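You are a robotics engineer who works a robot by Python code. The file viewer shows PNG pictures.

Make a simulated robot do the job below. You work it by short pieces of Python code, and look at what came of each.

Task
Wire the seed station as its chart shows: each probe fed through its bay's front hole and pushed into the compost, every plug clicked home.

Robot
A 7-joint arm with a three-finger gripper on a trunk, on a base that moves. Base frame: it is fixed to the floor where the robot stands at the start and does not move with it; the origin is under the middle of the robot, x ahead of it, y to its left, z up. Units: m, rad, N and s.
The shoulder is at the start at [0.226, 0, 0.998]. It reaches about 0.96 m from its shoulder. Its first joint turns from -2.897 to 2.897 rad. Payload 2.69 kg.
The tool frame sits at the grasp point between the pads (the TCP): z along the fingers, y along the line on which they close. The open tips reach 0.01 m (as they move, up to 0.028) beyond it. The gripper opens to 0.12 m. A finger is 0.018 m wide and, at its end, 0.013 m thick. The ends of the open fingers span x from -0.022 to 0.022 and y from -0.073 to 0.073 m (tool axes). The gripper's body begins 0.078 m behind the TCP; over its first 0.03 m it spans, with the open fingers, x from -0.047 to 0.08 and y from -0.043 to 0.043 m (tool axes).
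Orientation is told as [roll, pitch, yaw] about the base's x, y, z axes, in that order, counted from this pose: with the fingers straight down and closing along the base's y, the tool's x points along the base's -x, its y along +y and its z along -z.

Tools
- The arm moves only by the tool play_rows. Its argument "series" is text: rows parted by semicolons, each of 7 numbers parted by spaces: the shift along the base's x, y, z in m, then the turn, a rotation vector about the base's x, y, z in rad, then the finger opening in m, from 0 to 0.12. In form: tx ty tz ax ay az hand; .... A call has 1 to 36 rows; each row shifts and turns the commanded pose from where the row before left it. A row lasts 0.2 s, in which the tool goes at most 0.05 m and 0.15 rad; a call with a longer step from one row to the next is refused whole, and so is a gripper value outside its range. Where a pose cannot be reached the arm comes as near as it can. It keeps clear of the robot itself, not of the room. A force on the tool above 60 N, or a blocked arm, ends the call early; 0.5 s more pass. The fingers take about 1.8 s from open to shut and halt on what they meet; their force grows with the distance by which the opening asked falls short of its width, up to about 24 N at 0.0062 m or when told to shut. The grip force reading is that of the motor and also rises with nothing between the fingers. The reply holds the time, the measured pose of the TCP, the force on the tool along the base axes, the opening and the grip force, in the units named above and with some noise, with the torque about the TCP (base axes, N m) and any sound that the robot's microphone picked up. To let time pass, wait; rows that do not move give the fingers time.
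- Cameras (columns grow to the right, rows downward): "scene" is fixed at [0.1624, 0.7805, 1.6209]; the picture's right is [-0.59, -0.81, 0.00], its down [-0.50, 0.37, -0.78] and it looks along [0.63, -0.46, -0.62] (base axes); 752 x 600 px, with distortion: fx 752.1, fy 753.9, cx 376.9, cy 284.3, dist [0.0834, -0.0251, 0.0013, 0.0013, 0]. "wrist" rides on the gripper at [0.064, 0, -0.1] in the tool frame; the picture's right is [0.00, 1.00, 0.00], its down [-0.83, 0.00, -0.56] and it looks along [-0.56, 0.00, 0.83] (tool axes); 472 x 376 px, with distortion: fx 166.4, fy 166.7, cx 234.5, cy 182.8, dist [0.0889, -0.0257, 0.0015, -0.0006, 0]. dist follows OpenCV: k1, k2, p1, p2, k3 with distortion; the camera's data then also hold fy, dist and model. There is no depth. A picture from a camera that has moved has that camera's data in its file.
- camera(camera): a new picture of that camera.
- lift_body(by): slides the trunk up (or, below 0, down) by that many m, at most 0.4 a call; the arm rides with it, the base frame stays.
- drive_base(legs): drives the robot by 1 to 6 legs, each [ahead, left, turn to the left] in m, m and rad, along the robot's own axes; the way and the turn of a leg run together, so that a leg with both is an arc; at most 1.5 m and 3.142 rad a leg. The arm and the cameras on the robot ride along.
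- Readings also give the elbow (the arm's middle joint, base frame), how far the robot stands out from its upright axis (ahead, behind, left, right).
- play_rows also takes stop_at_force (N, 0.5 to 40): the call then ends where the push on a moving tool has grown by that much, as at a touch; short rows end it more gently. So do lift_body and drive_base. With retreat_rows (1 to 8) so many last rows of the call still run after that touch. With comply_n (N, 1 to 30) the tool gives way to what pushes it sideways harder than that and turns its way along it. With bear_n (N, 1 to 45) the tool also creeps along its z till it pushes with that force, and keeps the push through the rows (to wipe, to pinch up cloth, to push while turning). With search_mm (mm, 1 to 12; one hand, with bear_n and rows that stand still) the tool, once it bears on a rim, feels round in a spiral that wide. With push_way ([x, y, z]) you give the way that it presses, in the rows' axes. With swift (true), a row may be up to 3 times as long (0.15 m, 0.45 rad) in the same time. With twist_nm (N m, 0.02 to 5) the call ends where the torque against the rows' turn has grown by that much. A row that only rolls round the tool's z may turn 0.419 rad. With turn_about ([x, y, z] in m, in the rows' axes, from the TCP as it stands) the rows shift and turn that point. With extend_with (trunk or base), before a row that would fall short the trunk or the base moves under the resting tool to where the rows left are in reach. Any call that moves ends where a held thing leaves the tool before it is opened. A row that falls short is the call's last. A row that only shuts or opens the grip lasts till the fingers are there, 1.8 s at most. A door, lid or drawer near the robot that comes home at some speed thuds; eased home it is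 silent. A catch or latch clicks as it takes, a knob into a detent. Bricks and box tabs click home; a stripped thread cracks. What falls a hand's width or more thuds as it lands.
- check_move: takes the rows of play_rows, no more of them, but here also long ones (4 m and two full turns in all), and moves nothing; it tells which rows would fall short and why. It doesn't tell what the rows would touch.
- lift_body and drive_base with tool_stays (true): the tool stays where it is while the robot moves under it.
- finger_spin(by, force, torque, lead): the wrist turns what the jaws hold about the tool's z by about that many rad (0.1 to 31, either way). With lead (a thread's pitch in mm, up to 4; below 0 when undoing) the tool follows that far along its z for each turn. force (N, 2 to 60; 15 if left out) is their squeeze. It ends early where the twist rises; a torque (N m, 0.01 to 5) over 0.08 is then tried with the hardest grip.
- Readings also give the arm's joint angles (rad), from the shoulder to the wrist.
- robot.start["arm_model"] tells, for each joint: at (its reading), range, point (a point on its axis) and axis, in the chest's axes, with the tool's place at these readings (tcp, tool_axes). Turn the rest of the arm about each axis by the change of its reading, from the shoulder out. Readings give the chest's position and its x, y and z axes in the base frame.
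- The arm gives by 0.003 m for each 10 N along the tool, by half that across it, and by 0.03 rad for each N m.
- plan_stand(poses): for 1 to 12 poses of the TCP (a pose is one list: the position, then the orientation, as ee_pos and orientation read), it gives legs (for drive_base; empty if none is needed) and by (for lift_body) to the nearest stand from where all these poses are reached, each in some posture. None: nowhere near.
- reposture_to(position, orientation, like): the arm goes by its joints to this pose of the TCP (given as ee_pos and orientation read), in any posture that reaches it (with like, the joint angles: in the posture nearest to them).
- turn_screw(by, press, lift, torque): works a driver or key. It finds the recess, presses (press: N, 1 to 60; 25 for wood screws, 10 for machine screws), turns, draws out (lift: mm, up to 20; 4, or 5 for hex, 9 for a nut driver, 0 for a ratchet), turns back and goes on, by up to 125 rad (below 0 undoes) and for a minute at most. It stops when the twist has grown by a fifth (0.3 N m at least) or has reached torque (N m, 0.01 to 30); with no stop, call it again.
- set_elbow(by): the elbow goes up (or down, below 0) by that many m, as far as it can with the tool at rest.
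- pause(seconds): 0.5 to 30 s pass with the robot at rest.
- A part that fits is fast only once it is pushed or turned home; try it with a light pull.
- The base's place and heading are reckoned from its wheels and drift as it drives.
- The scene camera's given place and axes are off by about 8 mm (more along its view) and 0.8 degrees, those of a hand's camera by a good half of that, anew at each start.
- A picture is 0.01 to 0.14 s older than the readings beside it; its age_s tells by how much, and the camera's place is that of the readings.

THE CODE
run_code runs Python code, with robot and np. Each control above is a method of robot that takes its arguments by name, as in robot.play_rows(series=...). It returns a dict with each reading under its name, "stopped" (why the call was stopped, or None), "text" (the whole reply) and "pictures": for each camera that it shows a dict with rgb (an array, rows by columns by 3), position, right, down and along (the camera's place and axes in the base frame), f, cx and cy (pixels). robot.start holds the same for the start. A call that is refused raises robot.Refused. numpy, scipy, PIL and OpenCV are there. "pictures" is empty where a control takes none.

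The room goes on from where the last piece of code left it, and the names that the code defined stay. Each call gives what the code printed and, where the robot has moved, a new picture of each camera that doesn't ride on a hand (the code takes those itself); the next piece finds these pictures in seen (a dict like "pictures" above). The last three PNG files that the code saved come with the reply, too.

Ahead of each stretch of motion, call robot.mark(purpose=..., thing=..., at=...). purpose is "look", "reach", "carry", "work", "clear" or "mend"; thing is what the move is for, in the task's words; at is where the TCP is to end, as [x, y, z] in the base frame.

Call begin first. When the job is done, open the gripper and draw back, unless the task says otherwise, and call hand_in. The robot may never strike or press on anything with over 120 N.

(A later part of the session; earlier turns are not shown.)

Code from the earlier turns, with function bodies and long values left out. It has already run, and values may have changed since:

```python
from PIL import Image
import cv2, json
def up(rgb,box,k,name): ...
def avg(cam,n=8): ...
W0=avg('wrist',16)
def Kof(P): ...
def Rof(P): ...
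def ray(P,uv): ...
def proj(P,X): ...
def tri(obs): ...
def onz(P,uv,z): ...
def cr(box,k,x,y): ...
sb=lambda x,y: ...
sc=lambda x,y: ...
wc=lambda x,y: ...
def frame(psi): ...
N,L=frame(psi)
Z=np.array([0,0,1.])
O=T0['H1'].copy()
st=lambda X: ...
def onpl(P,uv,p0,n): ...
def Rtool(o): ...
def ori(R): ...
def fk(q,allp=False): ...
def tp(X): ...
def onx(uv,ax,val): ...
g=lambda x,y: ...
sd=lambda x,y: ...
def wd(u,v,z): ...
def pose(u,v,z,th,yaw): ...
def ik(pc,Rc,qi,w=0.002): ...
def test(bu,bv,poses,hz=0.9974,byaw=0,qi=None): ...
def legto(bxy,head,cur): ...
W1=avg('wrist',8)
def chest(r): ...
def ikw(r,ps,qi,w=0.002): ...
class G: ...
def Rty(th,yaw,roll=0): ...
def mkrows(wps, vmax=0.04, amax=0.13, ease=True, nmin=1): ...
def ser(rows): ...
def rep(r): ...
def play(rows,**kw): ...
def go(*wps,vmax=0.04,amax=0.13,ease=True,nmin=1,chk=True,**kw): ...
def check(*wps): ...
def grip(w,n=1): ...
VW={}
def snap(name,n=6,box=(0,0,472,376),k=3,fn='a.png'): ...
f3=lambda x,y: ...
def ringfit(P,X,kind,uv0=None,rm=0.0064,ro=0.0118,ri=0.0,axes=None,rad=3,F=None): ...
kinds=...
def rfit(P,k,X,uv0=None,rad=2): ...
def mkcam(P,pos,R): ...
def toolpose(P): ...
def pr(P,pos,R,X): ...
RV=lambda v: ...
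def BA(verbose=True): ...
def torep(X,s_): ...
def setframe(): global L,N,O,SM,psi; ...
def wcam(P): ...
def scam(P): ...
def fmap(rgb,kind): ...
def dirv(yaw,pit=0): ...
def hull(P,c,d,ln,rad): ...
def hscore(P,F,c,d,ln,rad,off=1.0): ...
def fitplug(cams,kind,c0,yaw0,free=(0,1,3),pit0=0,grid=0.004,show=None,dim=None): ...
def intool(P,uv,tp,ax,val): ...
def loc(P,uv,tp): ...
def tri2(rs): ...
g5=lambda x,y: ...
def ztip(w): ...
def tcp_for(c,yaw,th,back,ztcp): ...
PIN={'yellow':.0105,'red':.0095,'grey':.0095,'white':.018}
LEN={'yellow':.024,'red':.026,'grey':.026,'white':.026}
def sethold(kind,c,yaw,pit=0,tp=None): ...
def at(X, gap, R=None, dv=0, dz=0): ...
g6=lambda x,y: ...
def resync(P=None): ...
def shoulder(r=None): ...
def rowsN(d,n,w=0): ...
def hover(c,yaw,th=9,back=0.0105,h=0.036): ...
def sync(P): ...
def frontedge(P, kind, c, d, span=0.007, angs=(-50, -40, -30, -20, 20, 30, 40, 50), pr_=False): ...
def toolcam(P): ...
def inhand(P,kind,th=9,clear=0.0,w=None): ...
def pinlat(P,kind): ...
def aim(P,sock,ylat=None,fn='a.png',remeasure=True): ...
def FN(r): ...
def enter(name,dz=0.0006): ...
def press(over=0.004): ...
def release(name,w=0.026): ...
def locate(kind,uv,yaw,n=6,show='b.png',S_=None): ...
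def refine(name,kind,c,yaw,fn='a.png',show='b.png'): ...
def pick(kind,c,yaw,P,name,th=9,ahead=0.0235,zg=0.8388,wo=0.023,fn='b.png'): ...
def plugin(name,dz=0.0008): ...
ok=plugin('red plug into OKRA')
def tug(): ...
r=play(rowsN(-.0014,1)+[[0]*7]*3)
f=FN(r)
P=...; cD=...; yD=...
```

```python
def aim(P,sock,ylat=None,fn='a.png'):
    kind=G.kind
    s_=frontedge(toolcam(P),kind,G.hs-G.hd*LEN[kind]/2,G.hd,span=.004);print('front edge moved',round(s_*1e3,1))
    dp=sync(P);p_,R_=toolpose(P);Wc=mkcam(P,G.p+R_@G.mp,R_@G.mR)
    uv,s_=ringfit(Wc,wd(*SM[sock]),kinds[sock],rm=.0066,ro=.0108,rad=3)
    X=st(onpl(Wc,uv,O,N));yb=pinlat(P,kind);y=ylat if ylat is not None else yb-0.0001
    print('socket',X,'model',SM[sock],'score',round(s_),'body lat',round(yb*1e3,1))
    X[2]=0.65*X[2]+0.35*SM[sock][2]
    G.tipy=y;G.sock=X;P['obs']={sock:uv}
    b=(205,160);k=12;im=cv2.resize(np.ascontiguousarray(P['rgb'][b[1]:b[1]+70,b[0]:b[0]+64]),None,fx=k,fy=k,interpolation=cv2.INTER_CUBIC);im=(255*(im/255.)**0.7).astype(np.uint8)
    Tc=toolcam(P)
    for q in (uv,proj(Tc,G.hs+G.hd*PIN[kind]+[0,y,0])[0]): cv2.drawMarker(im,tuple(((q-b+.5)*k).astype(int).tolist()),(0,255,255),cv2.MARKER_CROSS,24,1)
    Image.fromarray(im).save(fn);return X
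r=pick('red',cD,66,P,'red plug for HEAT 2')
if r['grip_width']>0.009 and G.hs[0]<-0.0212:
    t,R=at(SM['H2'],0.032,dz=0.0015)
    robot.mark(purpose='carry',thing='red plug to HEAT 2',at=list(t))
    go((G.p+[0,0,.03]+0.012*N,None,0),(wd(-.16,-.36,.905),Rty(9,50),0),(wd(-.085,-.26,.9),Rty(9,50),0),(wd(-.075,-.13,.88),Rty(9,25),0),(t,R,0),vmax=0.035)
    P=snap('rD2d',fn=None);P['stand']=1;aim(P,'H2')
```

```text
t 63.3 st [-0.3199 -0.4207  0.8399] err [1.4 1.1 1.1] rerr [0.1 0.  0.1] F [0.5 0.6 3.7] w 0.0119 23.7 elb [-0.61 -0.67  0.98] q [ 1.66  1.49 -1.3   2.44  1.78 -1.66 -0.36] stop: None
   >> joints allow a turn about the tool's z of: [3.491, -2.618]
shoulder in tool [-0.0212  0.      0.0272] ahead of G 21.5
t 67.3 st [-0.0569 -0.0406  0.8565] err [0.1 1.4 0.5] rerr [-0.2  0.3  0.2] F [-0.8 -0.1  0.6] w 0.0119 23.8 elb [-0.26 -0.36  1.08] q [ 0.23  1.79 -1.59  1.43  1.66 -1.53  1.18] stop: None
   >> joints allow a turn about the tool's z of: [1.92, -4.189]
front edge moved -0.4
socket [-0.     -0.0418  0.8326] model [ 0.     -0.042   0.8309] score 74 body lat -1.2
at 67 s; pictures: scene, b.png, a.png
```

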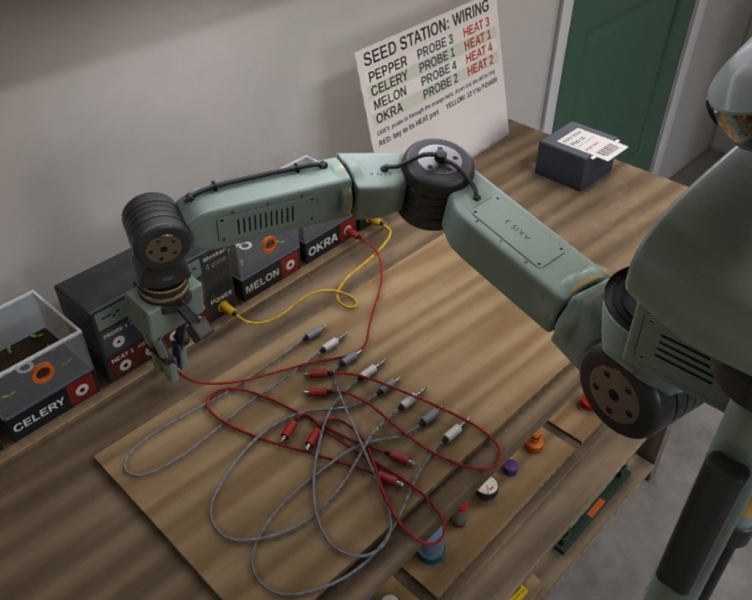

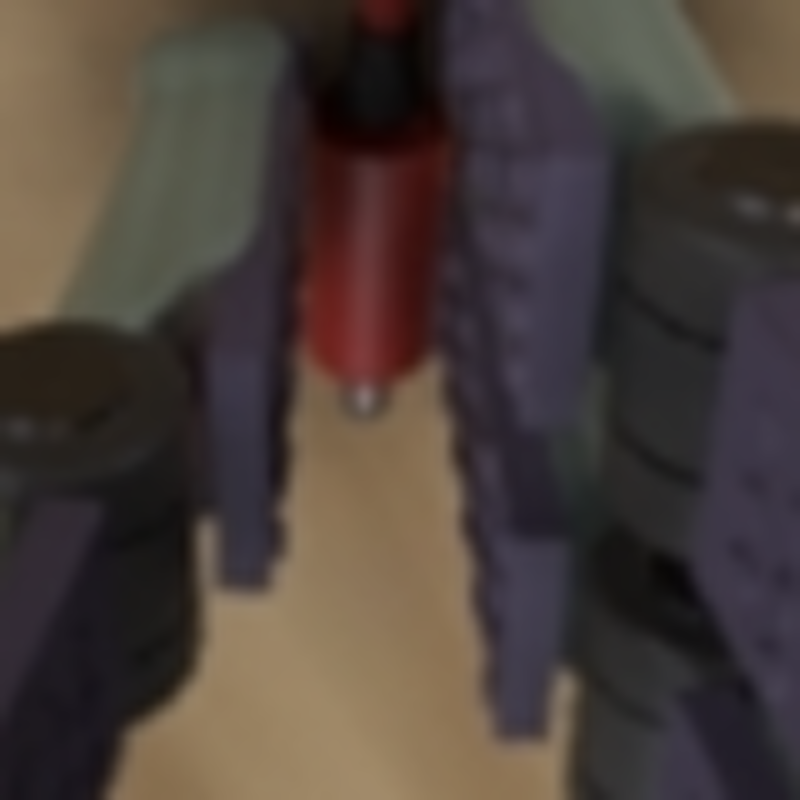

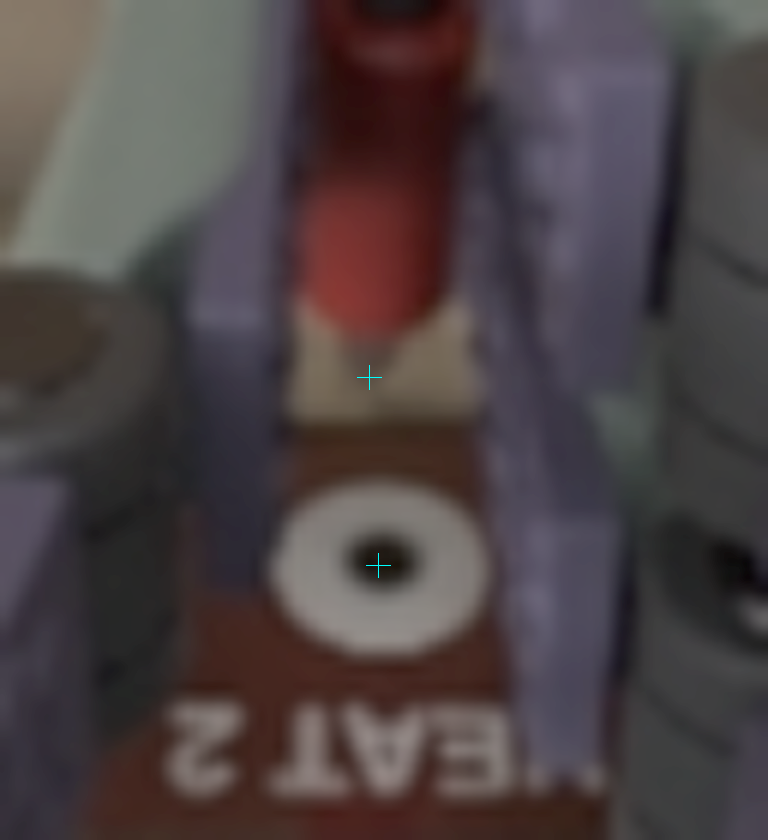

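```python
ok=plugin('red plug into HEAT 2');print(ok)
P=snap('e',box=(200,150,280,230),k=10,fn='a.png')
S_=avg('scene',10);up(S_['rgb'],(190,310,490,540),5,'b.png')
```

```text
t 68.4 st [-0.0385 -0.0409  0.8548] err [ 0.3 -0.3 -1.6] rerr [-0.   0.1  0.1] F [ 1.2 -0.5  0.3] w 0.0119 24.2 elb [-0.26 -0.35  1.08] q [ 0.2   1.79 -1.61  1.35  1.65 -1.52  1.14] stop: None
   >> joints allow a turn about the tool's z of: [1.92, -4.014]
t 69.5 st [-0.0328 -0.0406  0.8563] err [-1.  -0.3 -0.1] rerr [-0.2  0.4  0.1] F [-4.  -0.3 -1.3] w 0.0116 24.1 elb [-0.26 -0.35  1.07] q [ 0.19  1.78 -1.61  1.31  1.65 -1.53  1.12] stop: None
   >> joints allow a turn about the tool's z of: [1.92, -4.014]
shoulder [-0.0076 -0.0406  0.8327]
t 70.6 st [-0.0255 -0.0393  0.8579] err [-4.4  0.3  1.5] rerr [-0.4  0.9  0.1] F [-14.5  -3.    2.8] w 0.0106 23.6 elb [-0.25 -0.34  1.07] q [ 0.17  1.78 -1.61  1.26  1.65 -1.54  1.09] stop: None
   >> joints allow a turn about the tool's z of: [1.92, -4.014]
   >> heard: snap
shoulder [-0.0003 -0.0393  0.8343]
snap True
t 71.7 st [-0.0258 -0.0394  0.8576] err [1.5 1.4 1.2] rerr [-0.1  0.2 -0. ] F [-0.3 -1.3  1.8] w 0.0106 24.3 elb [-0.26 -0.34  1.07] q [ 0.18  1.78 -1.6   1.29  1.64 -1.53  1.1 ] stop: None
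   >> mean force: [-0.88, -1.41, 1.86]
   >> joints allow a turn about the tool's z of: [1.92, -4.014]
pull -1.1 shoulder [-0.0006 -0.0394  0.834 ]
t 72.6 st [-0.0258 -0.0408  0.8579] err [3.3 0.4 1.5] rerr [ 0.2 -0.2  0.1] F [5.4 1.9 0.4] w 0.0106 24.3 elb [-0.26 -0.35  1.07] q [ 0.18  1.78 -1.6   1.3   1.64 -1.52  1.11] stop: None
   >> mean force: [4.55, 2.31, 0.2]
   >> joints allow a turn about the tool's z of: [1.92, -4.014]
pull 4.9 shoulder [-0.0006 -0.0408  0.8343]
True
at 73 s; pictures: scene, a.png, b.png
```

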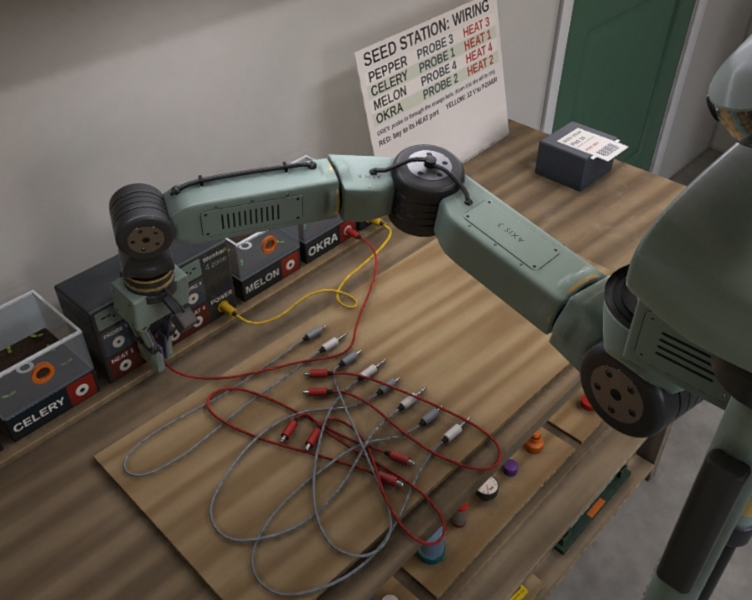

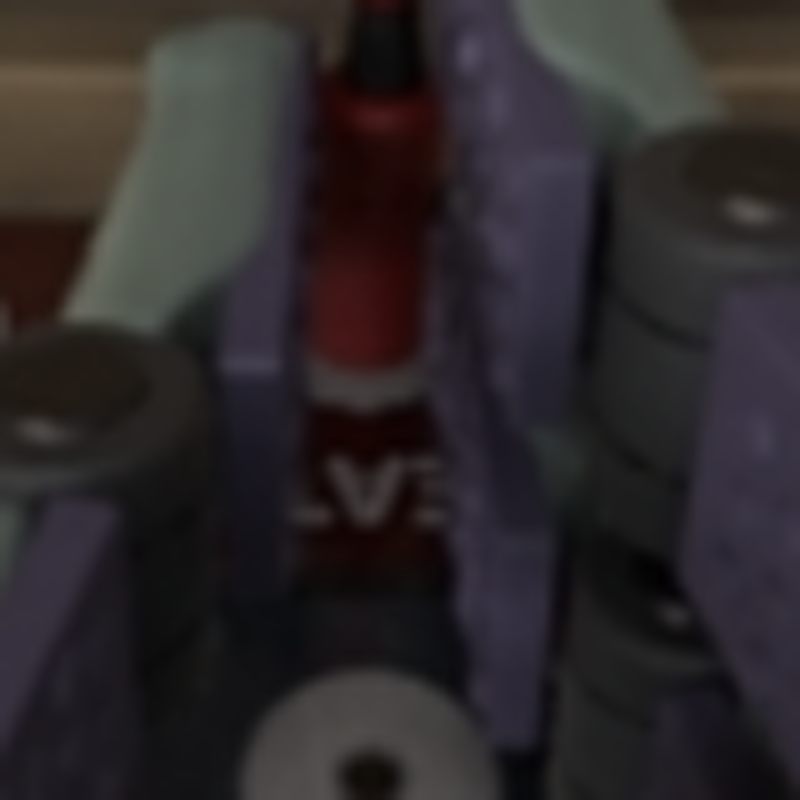

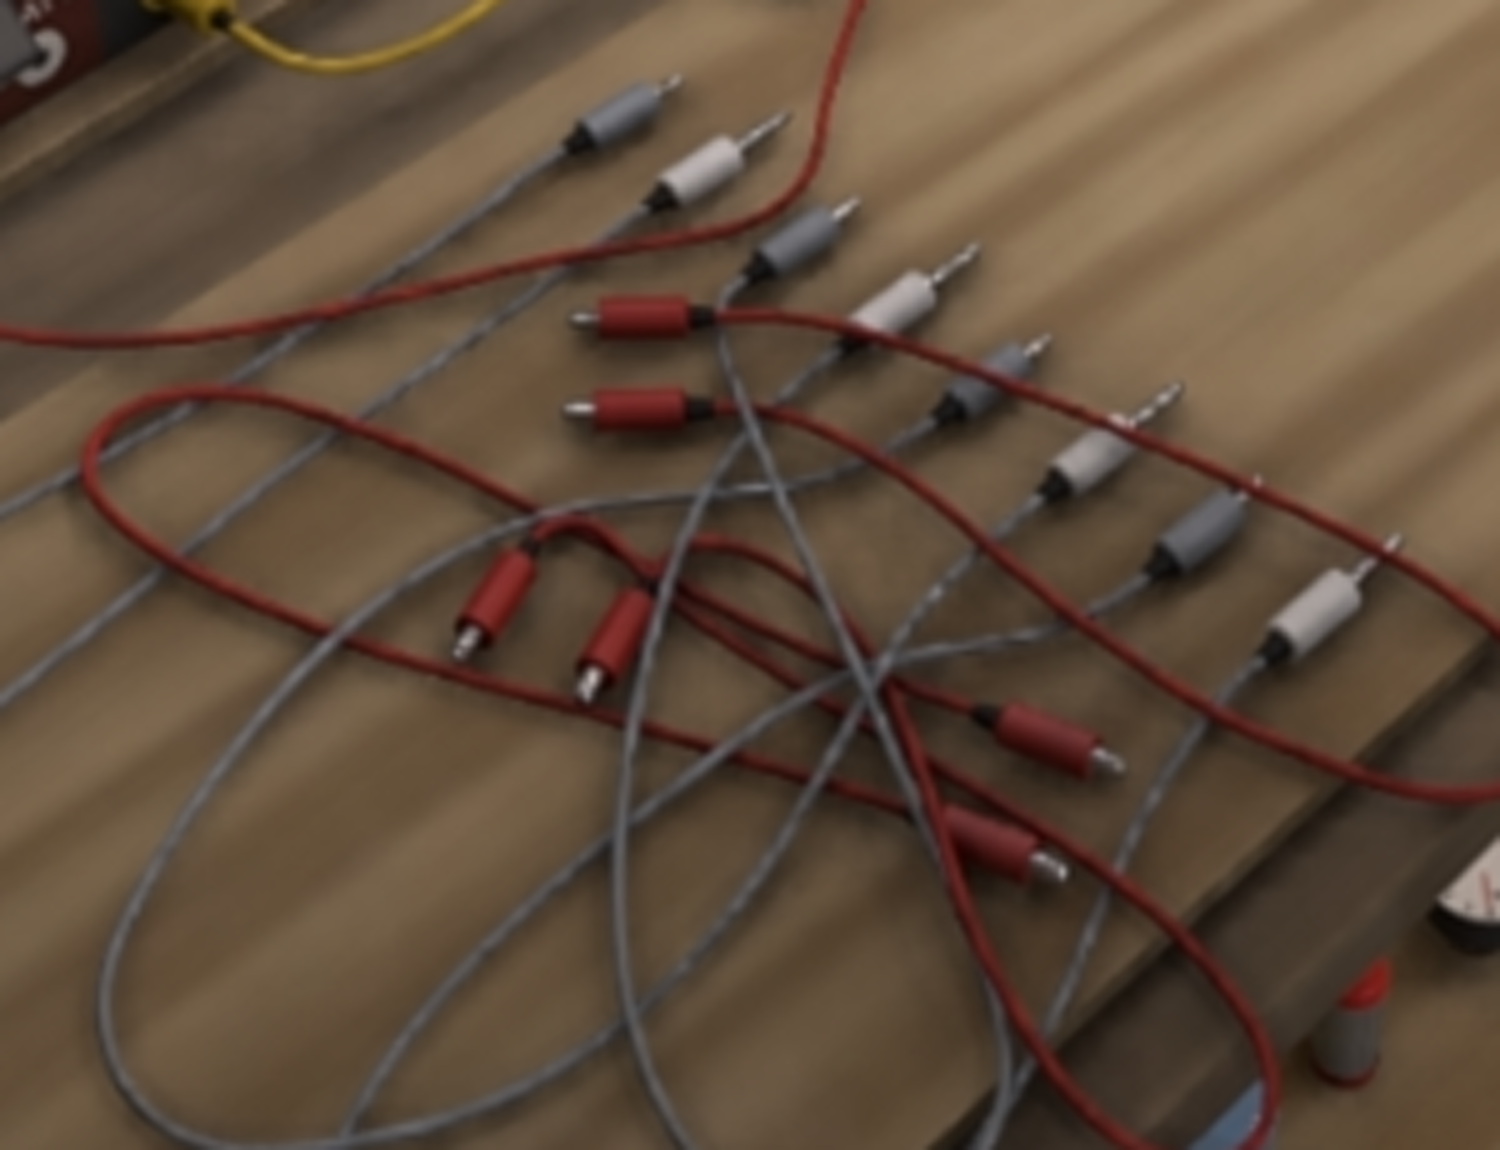

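```python
def press(over=0.003):
    gap=(G.home-G.p)@N+over;n=int(np.ceil(gap/0.0022))
    r=play([list(gap/n*N+[0,0,-.0006/n])+[0,0,0,0]]*n);print('shoulder',shoulder());return 'snap' in r['text'] or 'click' in r['text']
def tug():
    f=np.dot(G.r['contact_force'],N);d=max(-f,0)/2650.+.0013
    r=play(rowsN(-d/2,2)+[[0]*7]*3);f=FN(r);print('pull',round(f,1),'shoulder',shoulder())
    if f<1.0 and shoulder()[0]>-0.0025:
        r=play(rowsN(-(3-f)/3600,1)+[[0]*7]*3);f=FN(r);print('pull',round(f,1),'shoulder',shoulder())
    return f
Wc=wcam(VW['rD2a'])
for a in ((1230,380),(1270,300),(1400,530),(1415,330),(1350,275),(1220,455),(1320,130),(1415,150)): print(a,[st(onz(Wc,f3(*a),z)).round(2) for z in (0,.2,.45)])
up(VW['rD2a']['rgb'],(372,0,472,376),3,'a.png')
Wc=wcam(W1);print([st(onz(Wc,f3(*a),0)).round(2) for a in ((1060,0),(1040,90),(1415,0),(1415,100),(900,0))])
Wc=mkcam(W0,W0['position'],Rof(W0));print([st(onz(Wc,(a[0]/2,a[1]/2),0)).round(2) for a in ((755,0),(728,150),(600,0))])
P=snap('now',fn='b.png')
```

```text
(1230, 380) [array([-1.11,  0.29, -0.  ]), array([-0.95,  0.13,  0.2 ]), array([-0.76, -0.08,  0.45])]
(1270, 300) [array([-1.14,  0.15,  0.  ]), array([-0.97,  0.01,  0.2 ]), array([-0.77, -0.15,  0.45])]
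(1400, 530) [array([-1.56,  0.88,  0.  ]), array([-1.31,  0.59,  0.2 ]), array([-0.99,  0.24,  0.45])]
(1415, 330) [array([-1.39,  0.31,  0.  ]), array([-1.17,  0.14,  0.2 ]), array([-0.9 , -0.07,  0.45])]
(1350, 275) [array([-1.25,  0.15,  0.  ]), array([-1.06,  0.02,  0.2 ]), array([-0.83, -0.15,  0.45])]
(1220, 455) [array([-1.14,  0.48,  0.  ]), array([-0.97,  0.28,  0.2 ]), array([-0.77,  0.02,  0.45])]
(1320, 130) [array([-1.14, -0.1 ,  0.  ]), array([-0.97, -0.18,  0.2 ]), array([-0.77, -0.28,  0.45])]
(1415, 150) [array([-1.28, -0.02,  0.  ]), array([-1.09, -0.12,  0.2 ]), array([-0.84, -0.24,  0.45])]
[array([-0.69,  0.48,  0.  ]), array([-0.58,  0.49,  0.  ]), array([-0.73,  1.12,  0.  ]), array([-0.58,  1.2 ,  0.  ]), array([-0.69,  0.21,  0.  ])]
[array([-0.79,  0.48,  0.  ]), array([-0.47,  0.49,  0.  ]), array([-0.87,  0.1 ,  0.  ])]
at 73 s; pictures: a.png, b.png
```

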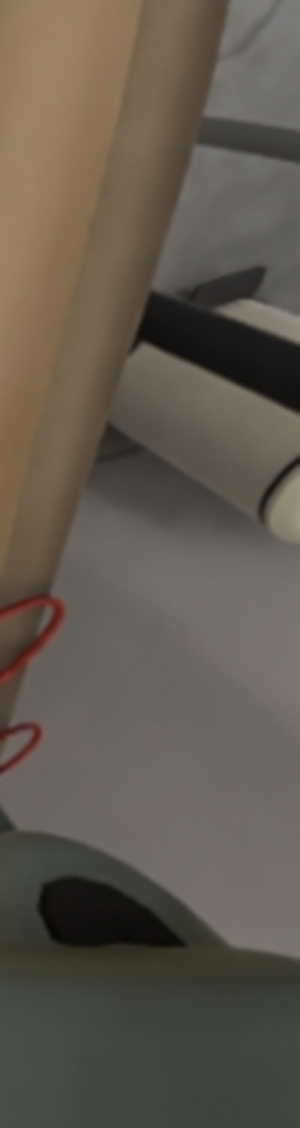

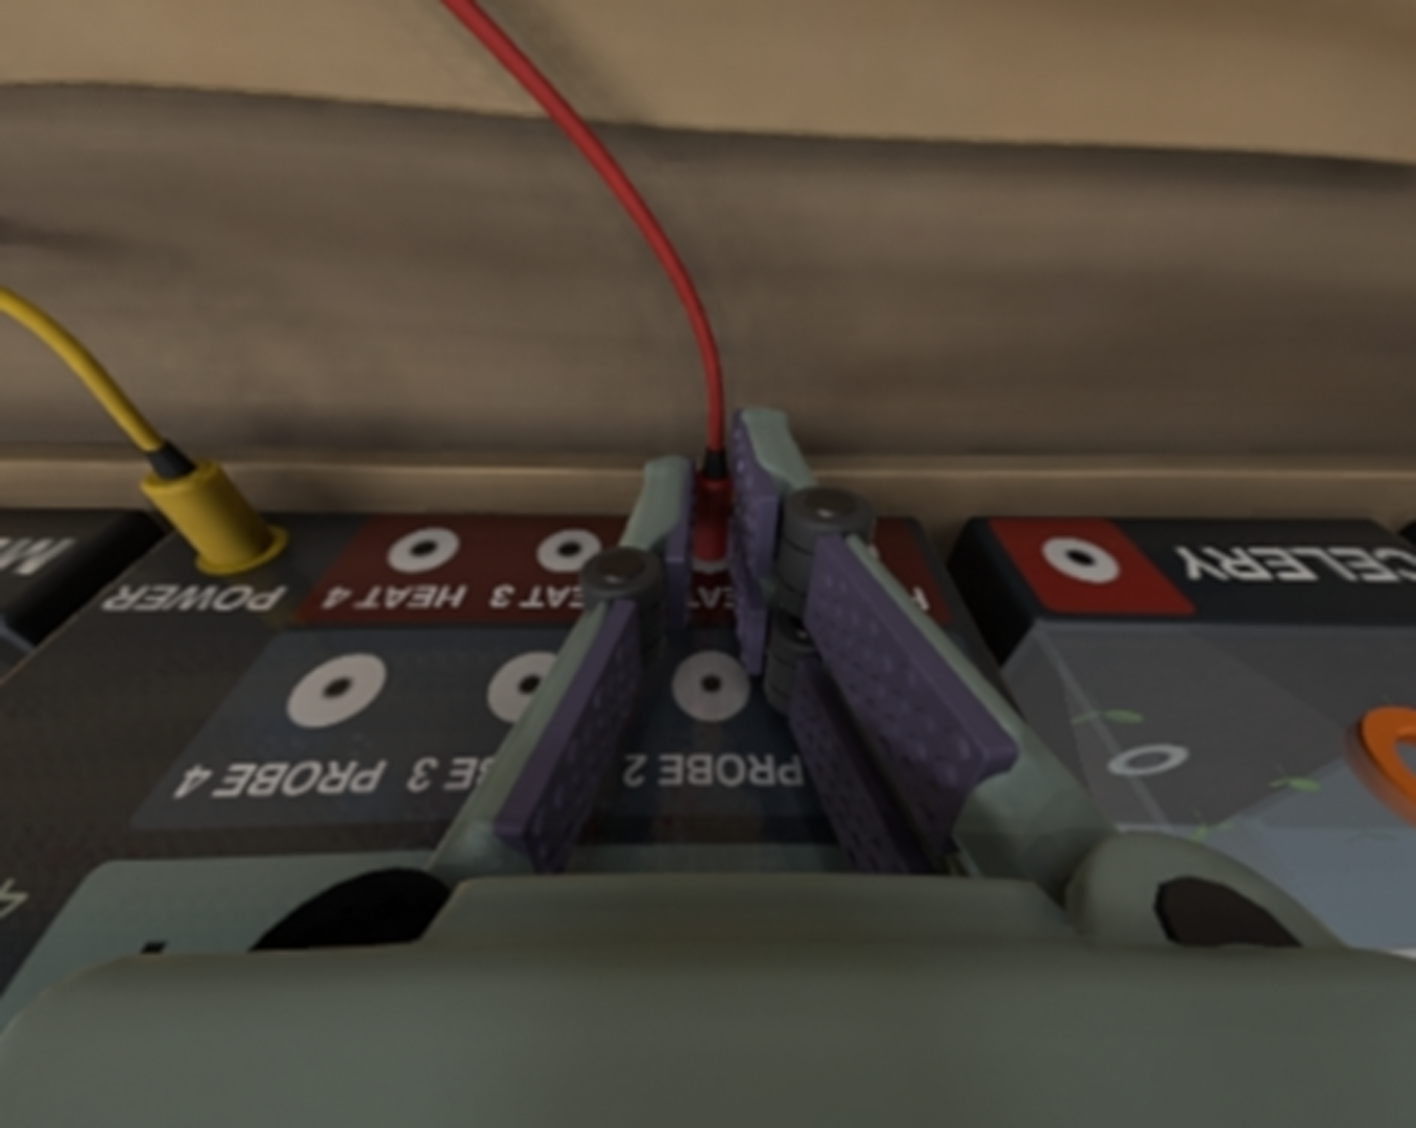

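```python
cA,yA=locate('red',cr((190,310),5,640,409),44,S_=S_)
release('red plug in HEAT 2')
t,R=hover(cA,yA,back=.010,h=.04)
robot.mark(purpose='reach',thing='red plug for CELERY',at=list(t))
go((G.p+[0,0,.03]-0.01*N,None,.026),(wd(-.13,-.10,.9),Rty(9,22),.026),(t,R,.026))
P,cA,yA=refine('rA2a','red',cA,yA)
```

```text
fit red [-229.  -159.7  815.1   42.6    0.    25.5    5.8] score 30.6
t 74.0 st [-0.0271 -0.0408  0.8562] err [ 1.1 -0.1 -0.2] rerr [-0.4  0.2  0.2] F [ 0.8 -0.1  0.7] w 0.0258 0.0 elb [-0.26 -0.35  1.07] q [ 0.18  1.78 -1.6   1.3   1.64 -1.53  1.1 ] stop: None
   >> joints allow a turn about the tool's z of: [1.92, -4.014]
t 76.2 st [-0.2378 -0.1684  0.8784] err [ 1.2  0.9 -0.8] rerr [-0.2 -0.2  0.1] F [-0.8  0.3  0.6] w 0.0258 0.0 elb [-0.34 -0.54  1.07] q [ 0.8   1.76 -1.32  2.23  1.76 -1.53  0.71] stop: None
   >> joints allow a turn about the tool's z of: [2.443, -3.665]
fit red [-227.9 -158.6  815.1   45.7    0.    25.5    5.8] score 40.1
front edge shift -1.4 [-0.2288 -0.1596  0.8151] 45.7
at 76 s; pictures: scene, a.png, b.png
```

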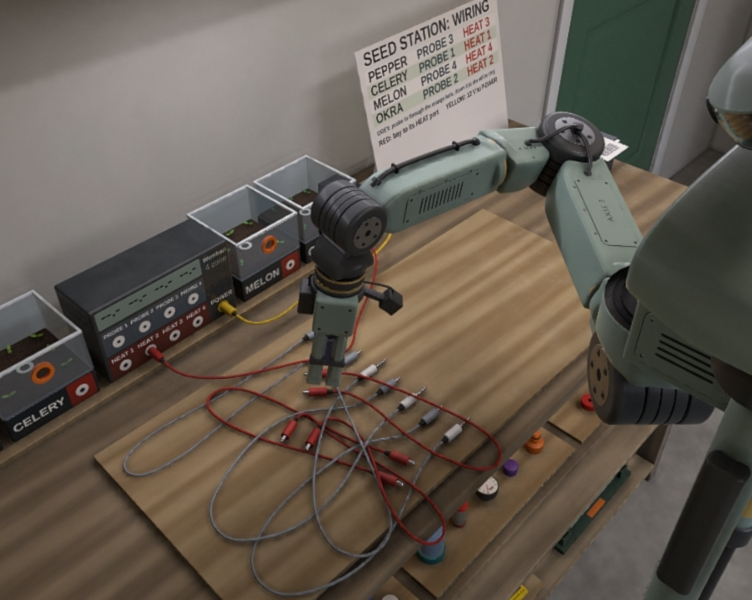

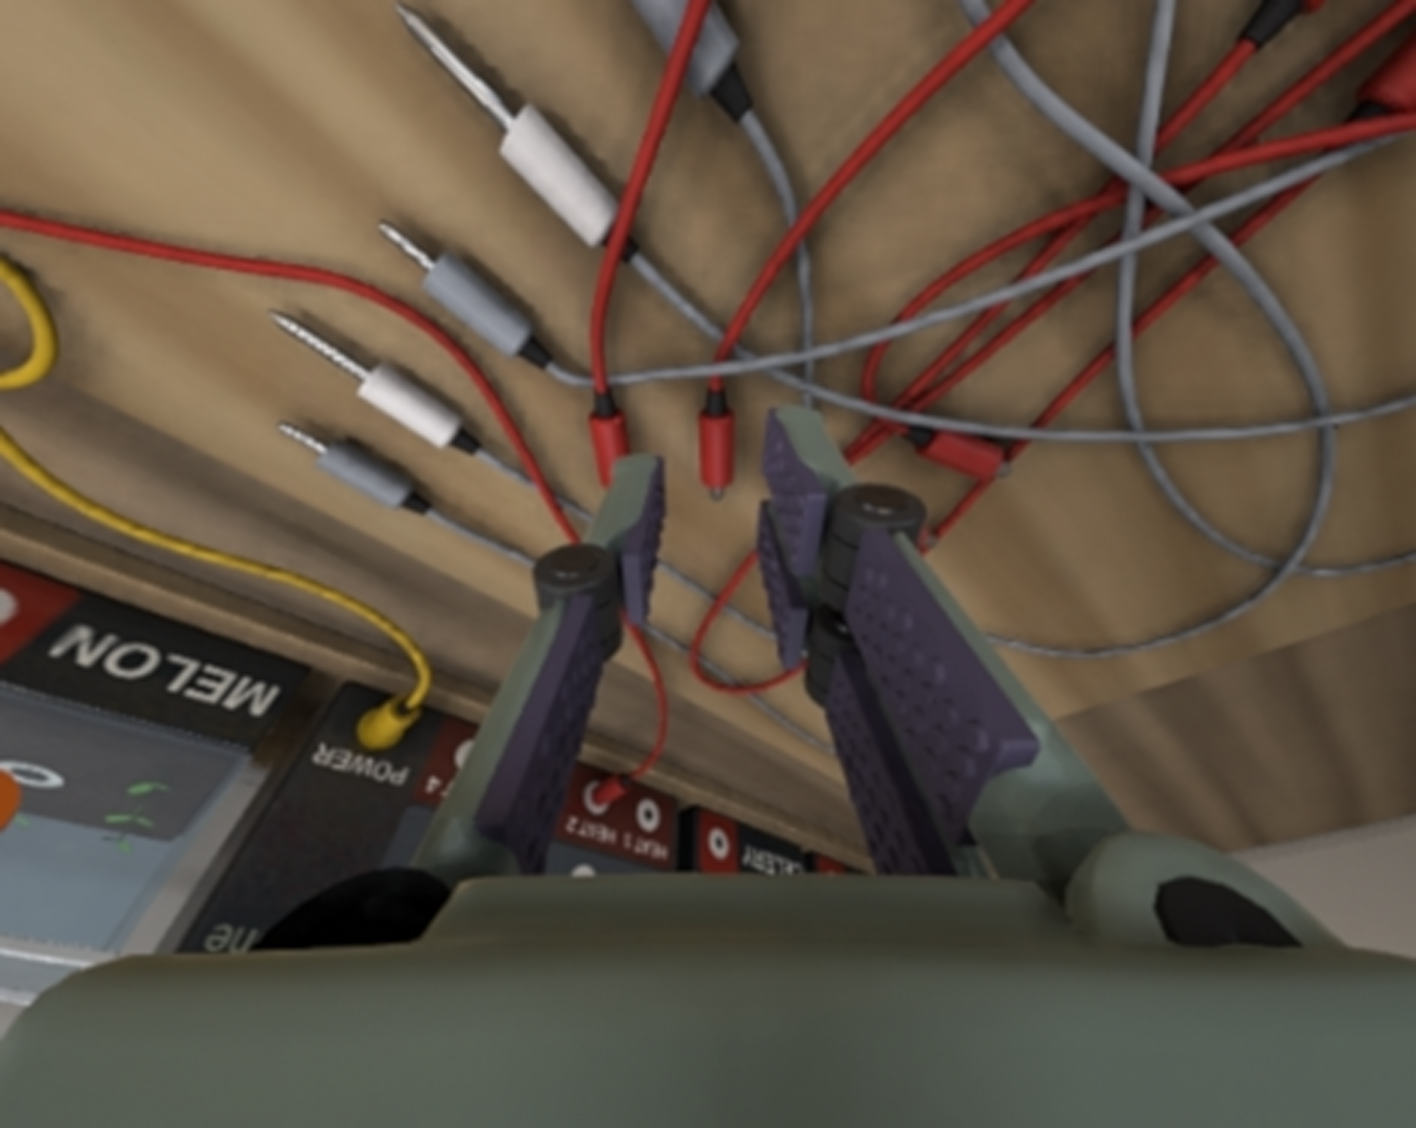

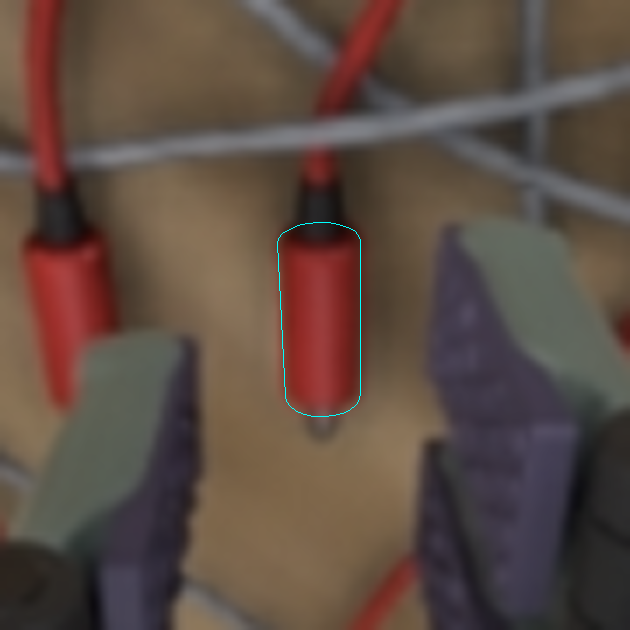

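```python
def ortho(cams,c,yaw,z=0.812,wo=0.022,ahead=0.0235,kind='red',fn='a.png',half=0.06,g=None):
    d=dirv(yaw);l=np.cross(Z,d);g0=c+d*(LEN[kind]/2-ahead) if g is None else np.array(g);g0=np.array([g0[0],g0[1],z]);n=700;s_=np.linspace(half,-half,n);ims=[]
    A,B=np.meshgrid(s_,s_,indexing='ij');X=g0+A[...,None]*d+B[...,None]*l
    for P in cams:
        uv=pr(P,P['position'],Rof(P),X.reshape(-1,3)).reshape(n,n,2).astype(np.float32)
        im=cv2.remap(P['rgb'],uv[...,0],uv[...,1],cv2.INTER_CUBIC);im=(255*(im/255.)**0.8).astype(np.uint8)
        px=lambda a,b:(int((half-b)/2/half*n),int((half-a)/2/half*n))
        for a0,a1,b0,b1 in ((.004,.022,wo/2,wo/2+.013),(-.022,-.004,wo/2,wo/2+.013),(-.009,.009,-wo/2-.013,-wo/2)): cv2.rectangle(im,px(a0,b0),px(a1,b1),(0,255,255),1)
        for a in np.arange(-.05,.051,.01): cv2.line(im,px(a,half),px(a,half-.003),(255,255,255),1);cv2.line(im,px(half,a),px(half-.003,a),(255,255,255),1)
        ims.append(im)
    Image.fromarray(np.hstack(ims)).save(fn)
cs=[wcam(P),scam(S_)]
fitplug(cs,'red',cA,44,free=(0,1,2,3,4),grid=0,show='b.png')
ortho(cs,cA,44)
```

```text
fit red [-228.8 -159.4  815.3   44.8    0.    25.5    5.8] score 69.2
at 76 s; pictures: b.png, a.png
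```

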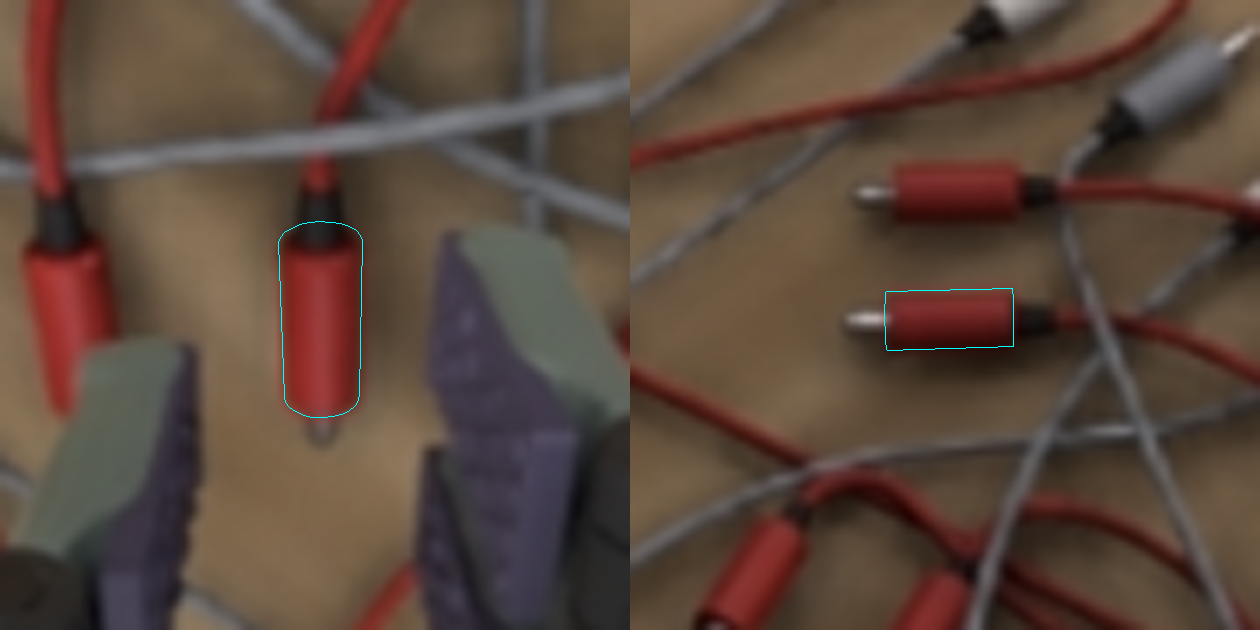

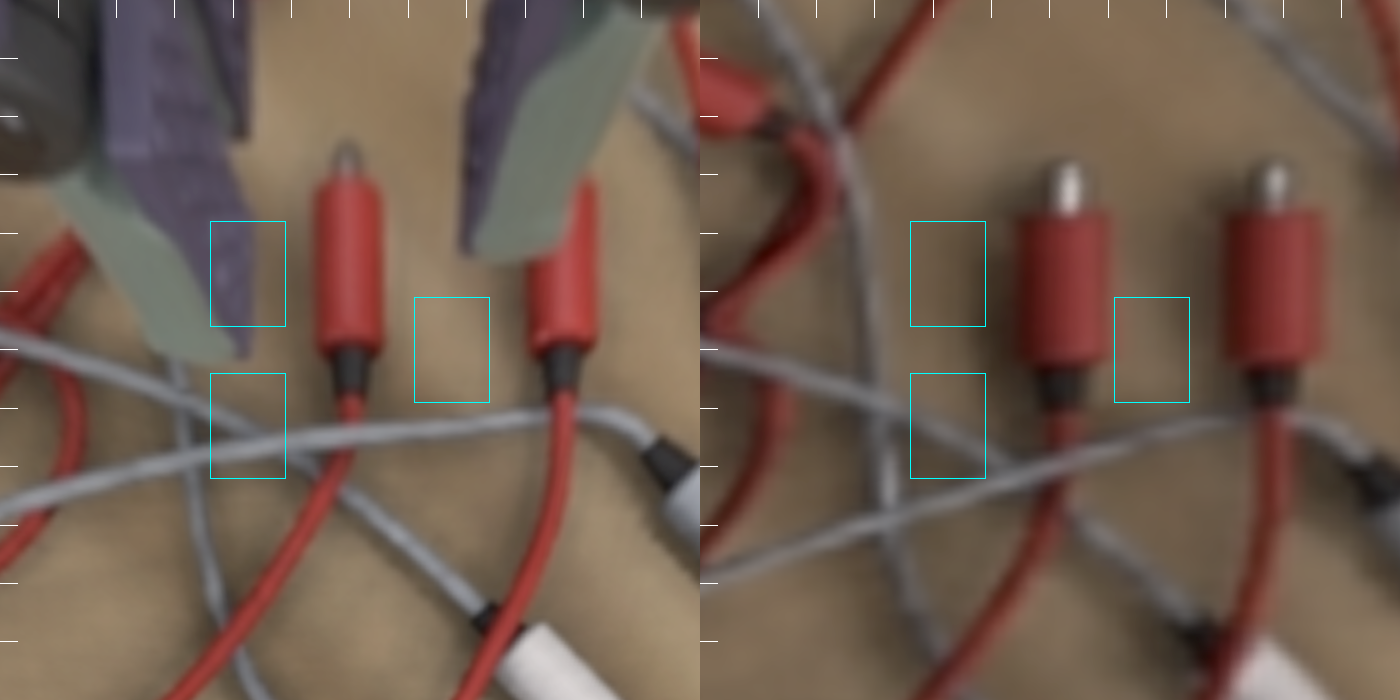

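```python
def pick(kind,c,yaw,P,name,th=9,ahead=0.0242,zg=0.839,wo=0.023,pre=0,side=0,fn='b.png'):
    back=ahead-LEN[kind]/2
    c=np.array(c,float);dp=sync(P);c=c+[dp[0],dp[1],0]
    t,R=tcp_for(c,yaw,th,back,zg);d=dirv(yaw);off=pre*d+side*np.cross(Z,d)
    robot.mark(purpose='reach',thing=name,at=list(t))
    if pre or side: rows=mkrows([(t+off+[0,0,.018],R,wo+.001),(t+off+[0,0,.0028],R,wo),(t+[0,0,.0018],R,wo)],vmax=0.012)
    else: rows=mkrows([(t+[0,0,.016],R,wo+.001),(t+[0,0,.0018],R,wo)],vmax=0.018)
    rows=np.vstack([rows,[0,0,-.0006,0,0,0,.017],[0,0,-.0012,0,0,0,.011],[0,0,0,0,0,0,0]])
    r=play(rows);G.kind=kind
    P=snap('held',box=(190,140,290,230),k=9,fn=fn)
    fz=r['contact_force'][2];G.hs,G.hd=inhand(P,kind,th,clear=0 if fz>0.8 else 0.0005)
    return r
def good(r): return 0.0095<r['grip_width']<0.0135 and -0.027<G.hs[0]<-0.0208 and r['contact_force'][2]<7
r=pick('red',cA,44.8,P,'red plug for CELERY',wo=.022,pre=.014)
if good(r):
    t,R=at(SM['celH'],0.032,dz=0.0015)
    robot.mark(purpose='carry',thing='red plug to CELERY',at=list(t))
    go((G.p+[0,0,.012]+0.025*dirv(44),None,0),(wd(-.17,-.08,.868),Rty(9,45),0),(wd(-.10,.02,.868),Rty(9,25),0),(t,R,0),vmax=0.03)
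    P=snap('rA2d',fn=None);P['stand']=1;aim(P,'celH')
```

```text
t 79.0 st [-0.2403 -0.1698  0.8413] err [-0.3  0.   2.3] rerr [-0.   0.2 -0. ] F [ 1.2 -0.5  3.1] w 0.0114 24.0 elb [-0.34 -0.55  1.05] q [ 0.81  1.71 -1.41  2.26  1.68 -1.48  0.68] stop: None
   >> joints allow a turn about the tool's z of: [2.443, -3.665]
shoulder in tool [-0.0224  0.      0.0274] ahead of G 22.7
t 82.0 st [-0.0592  0.0685  0.8581] err [-1.2  1.4  0.2] rerr [-0.1  0.3  0.2] F [-0.   0.3 -0.4] w 0.0111 23.8 elb [-0.26 -0.25  1.06] q [-0.08  1.76 -1.61  1.12  1.62 -1.56  1.19] stop: None
   >> joints allow a turn about the tool's z of: [1.745, -4.189]
front edge moved 0.0
socket [-0.      0.0668  0.8349] model [0.0002 0.067  0.8329] score 70 body lat -1.4
at 82 s; pictures: scene, b.png, a.png
```

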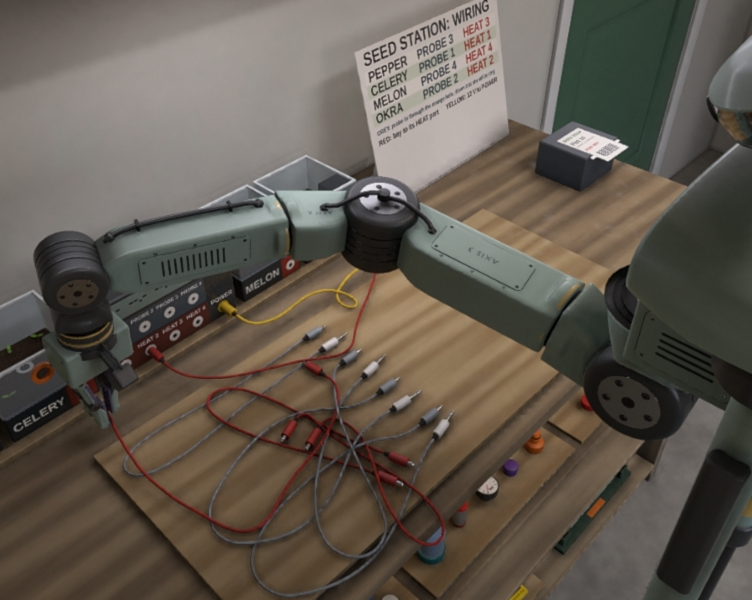

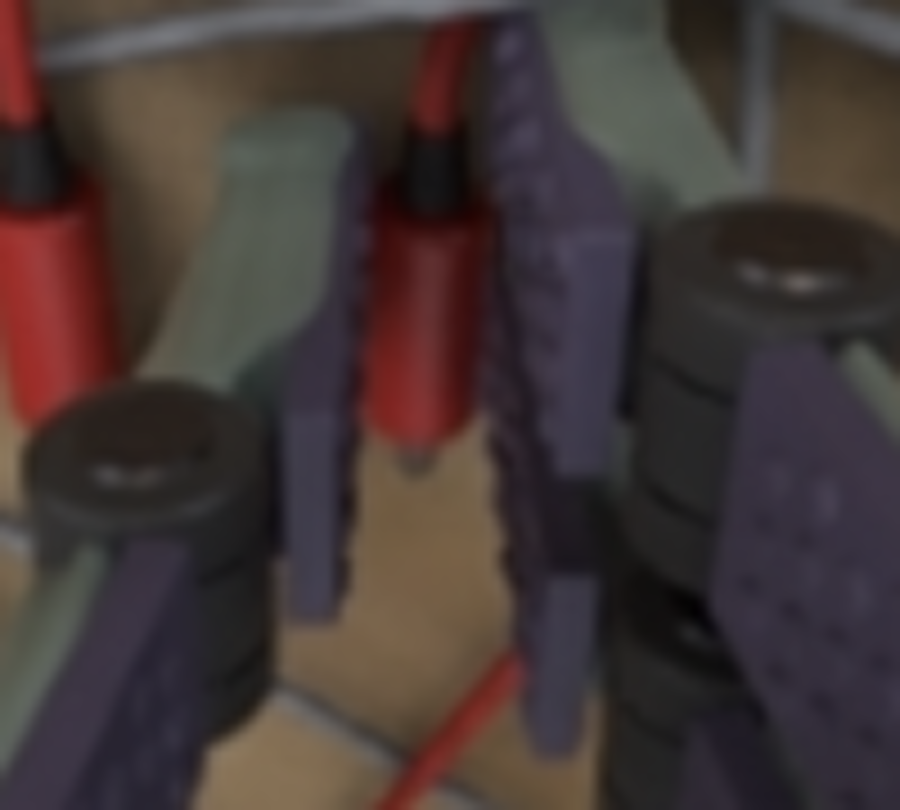

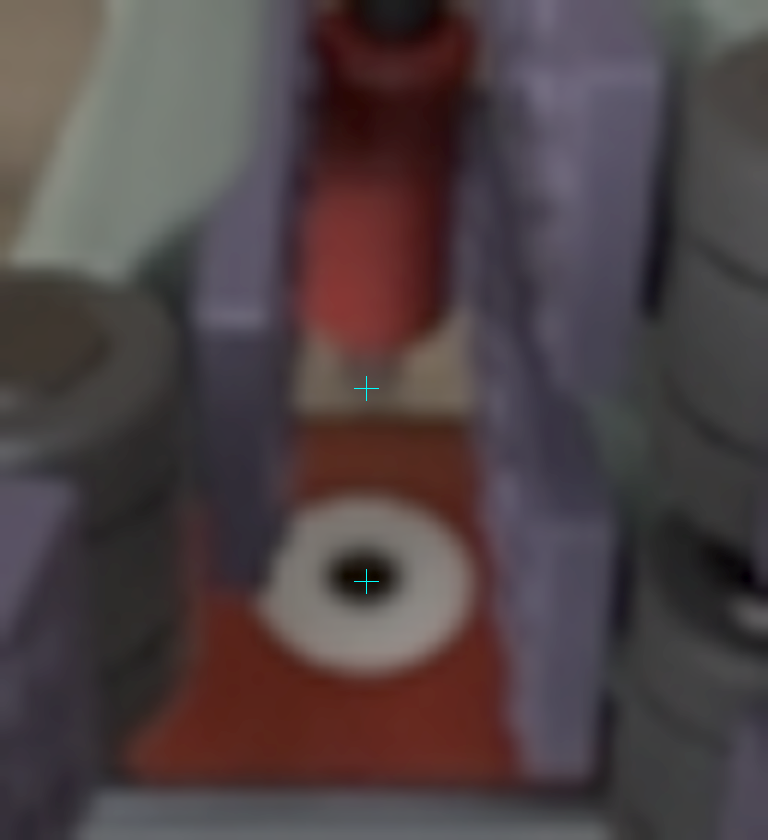

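```python
G.tipy+=0.0004
ok=plugin('red plug into CELERY',dz=0.0005);print(ok)
P=snap('e',box=(200,150,280,230),k=8,fn='a.png')
S_=avg('scene',10);up(S_['rgb'],(190,310,490,560),5,'b.png')
```

```text
t 83.1 st [-0.0384  0.0685  0.8595] err [1.4 0.9 1.3] rerr [-0.1  0.3  0.4] F [ 0.1 -0.4  0.3] w 0.0111 23.7 elb [-0.26 -0.24  1.07] q [-0.12  1.75 -1.61  1.02  1.61 -1.57  1.12] stop: None
   >> joints allow a turn about the tool's z of: [1.92, -4.014]
t 84.1 st [-0.0337  0.0684  0.8589] err [-0.9  0.3  0.7] rerr [-0.1  0.5  0.2] F [-3.7 -1.8 -1.1] w 0.0111 24.1 elb [-0.26 -0.24  1.06] q [-0.13  1.75 -1.61  0.98  1.61 -1.57  1.1 ] stop: None
   >> joints allow a turn about the tool's z of: [1.92, -4.014]
shoulder [-0.0073  0.0684  0.8354]
t 85.5 st [-0.0272  0.0688  0.8592] err [-3.9  0.1  1.6] rerr [-0.2  0.7  0.3] F [-11.9  -1.1   1.2] w 0.0105 23.9 elb [-0.26 -0.23  1.06] q [-0.15  1.74 -1.61  0.93  1.61 -1.58  1.06] stop: None
   >> joints allow a turn about the tool's z of: [1.92, -4.014]
   >> heard: snap
shoulder [-0.0008  0.0688  0.8357]
snap True
t 86.5 st [-0.0276  0.0685  0.8589] err [1.5 0.9 1.3] rerr [0.1 0.1 0.3] F [2.3 1.6 2.2] w 0.0105 24.4 elb [-0.26 -0.24  1.06] q [-0.13  1.74 -1.6   0.96  1.6  -1.57  1.08] stop: None
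   >> mean force: [1.68, 2.16, 1.83]
   >> joints allow a turn about the tool's z of: [1.92, -4.014]
pull 2.1 shoulder [-0.0011  0.0685  0.8354]
True
at 87 s; pictures: scene, a.png, b.png
```

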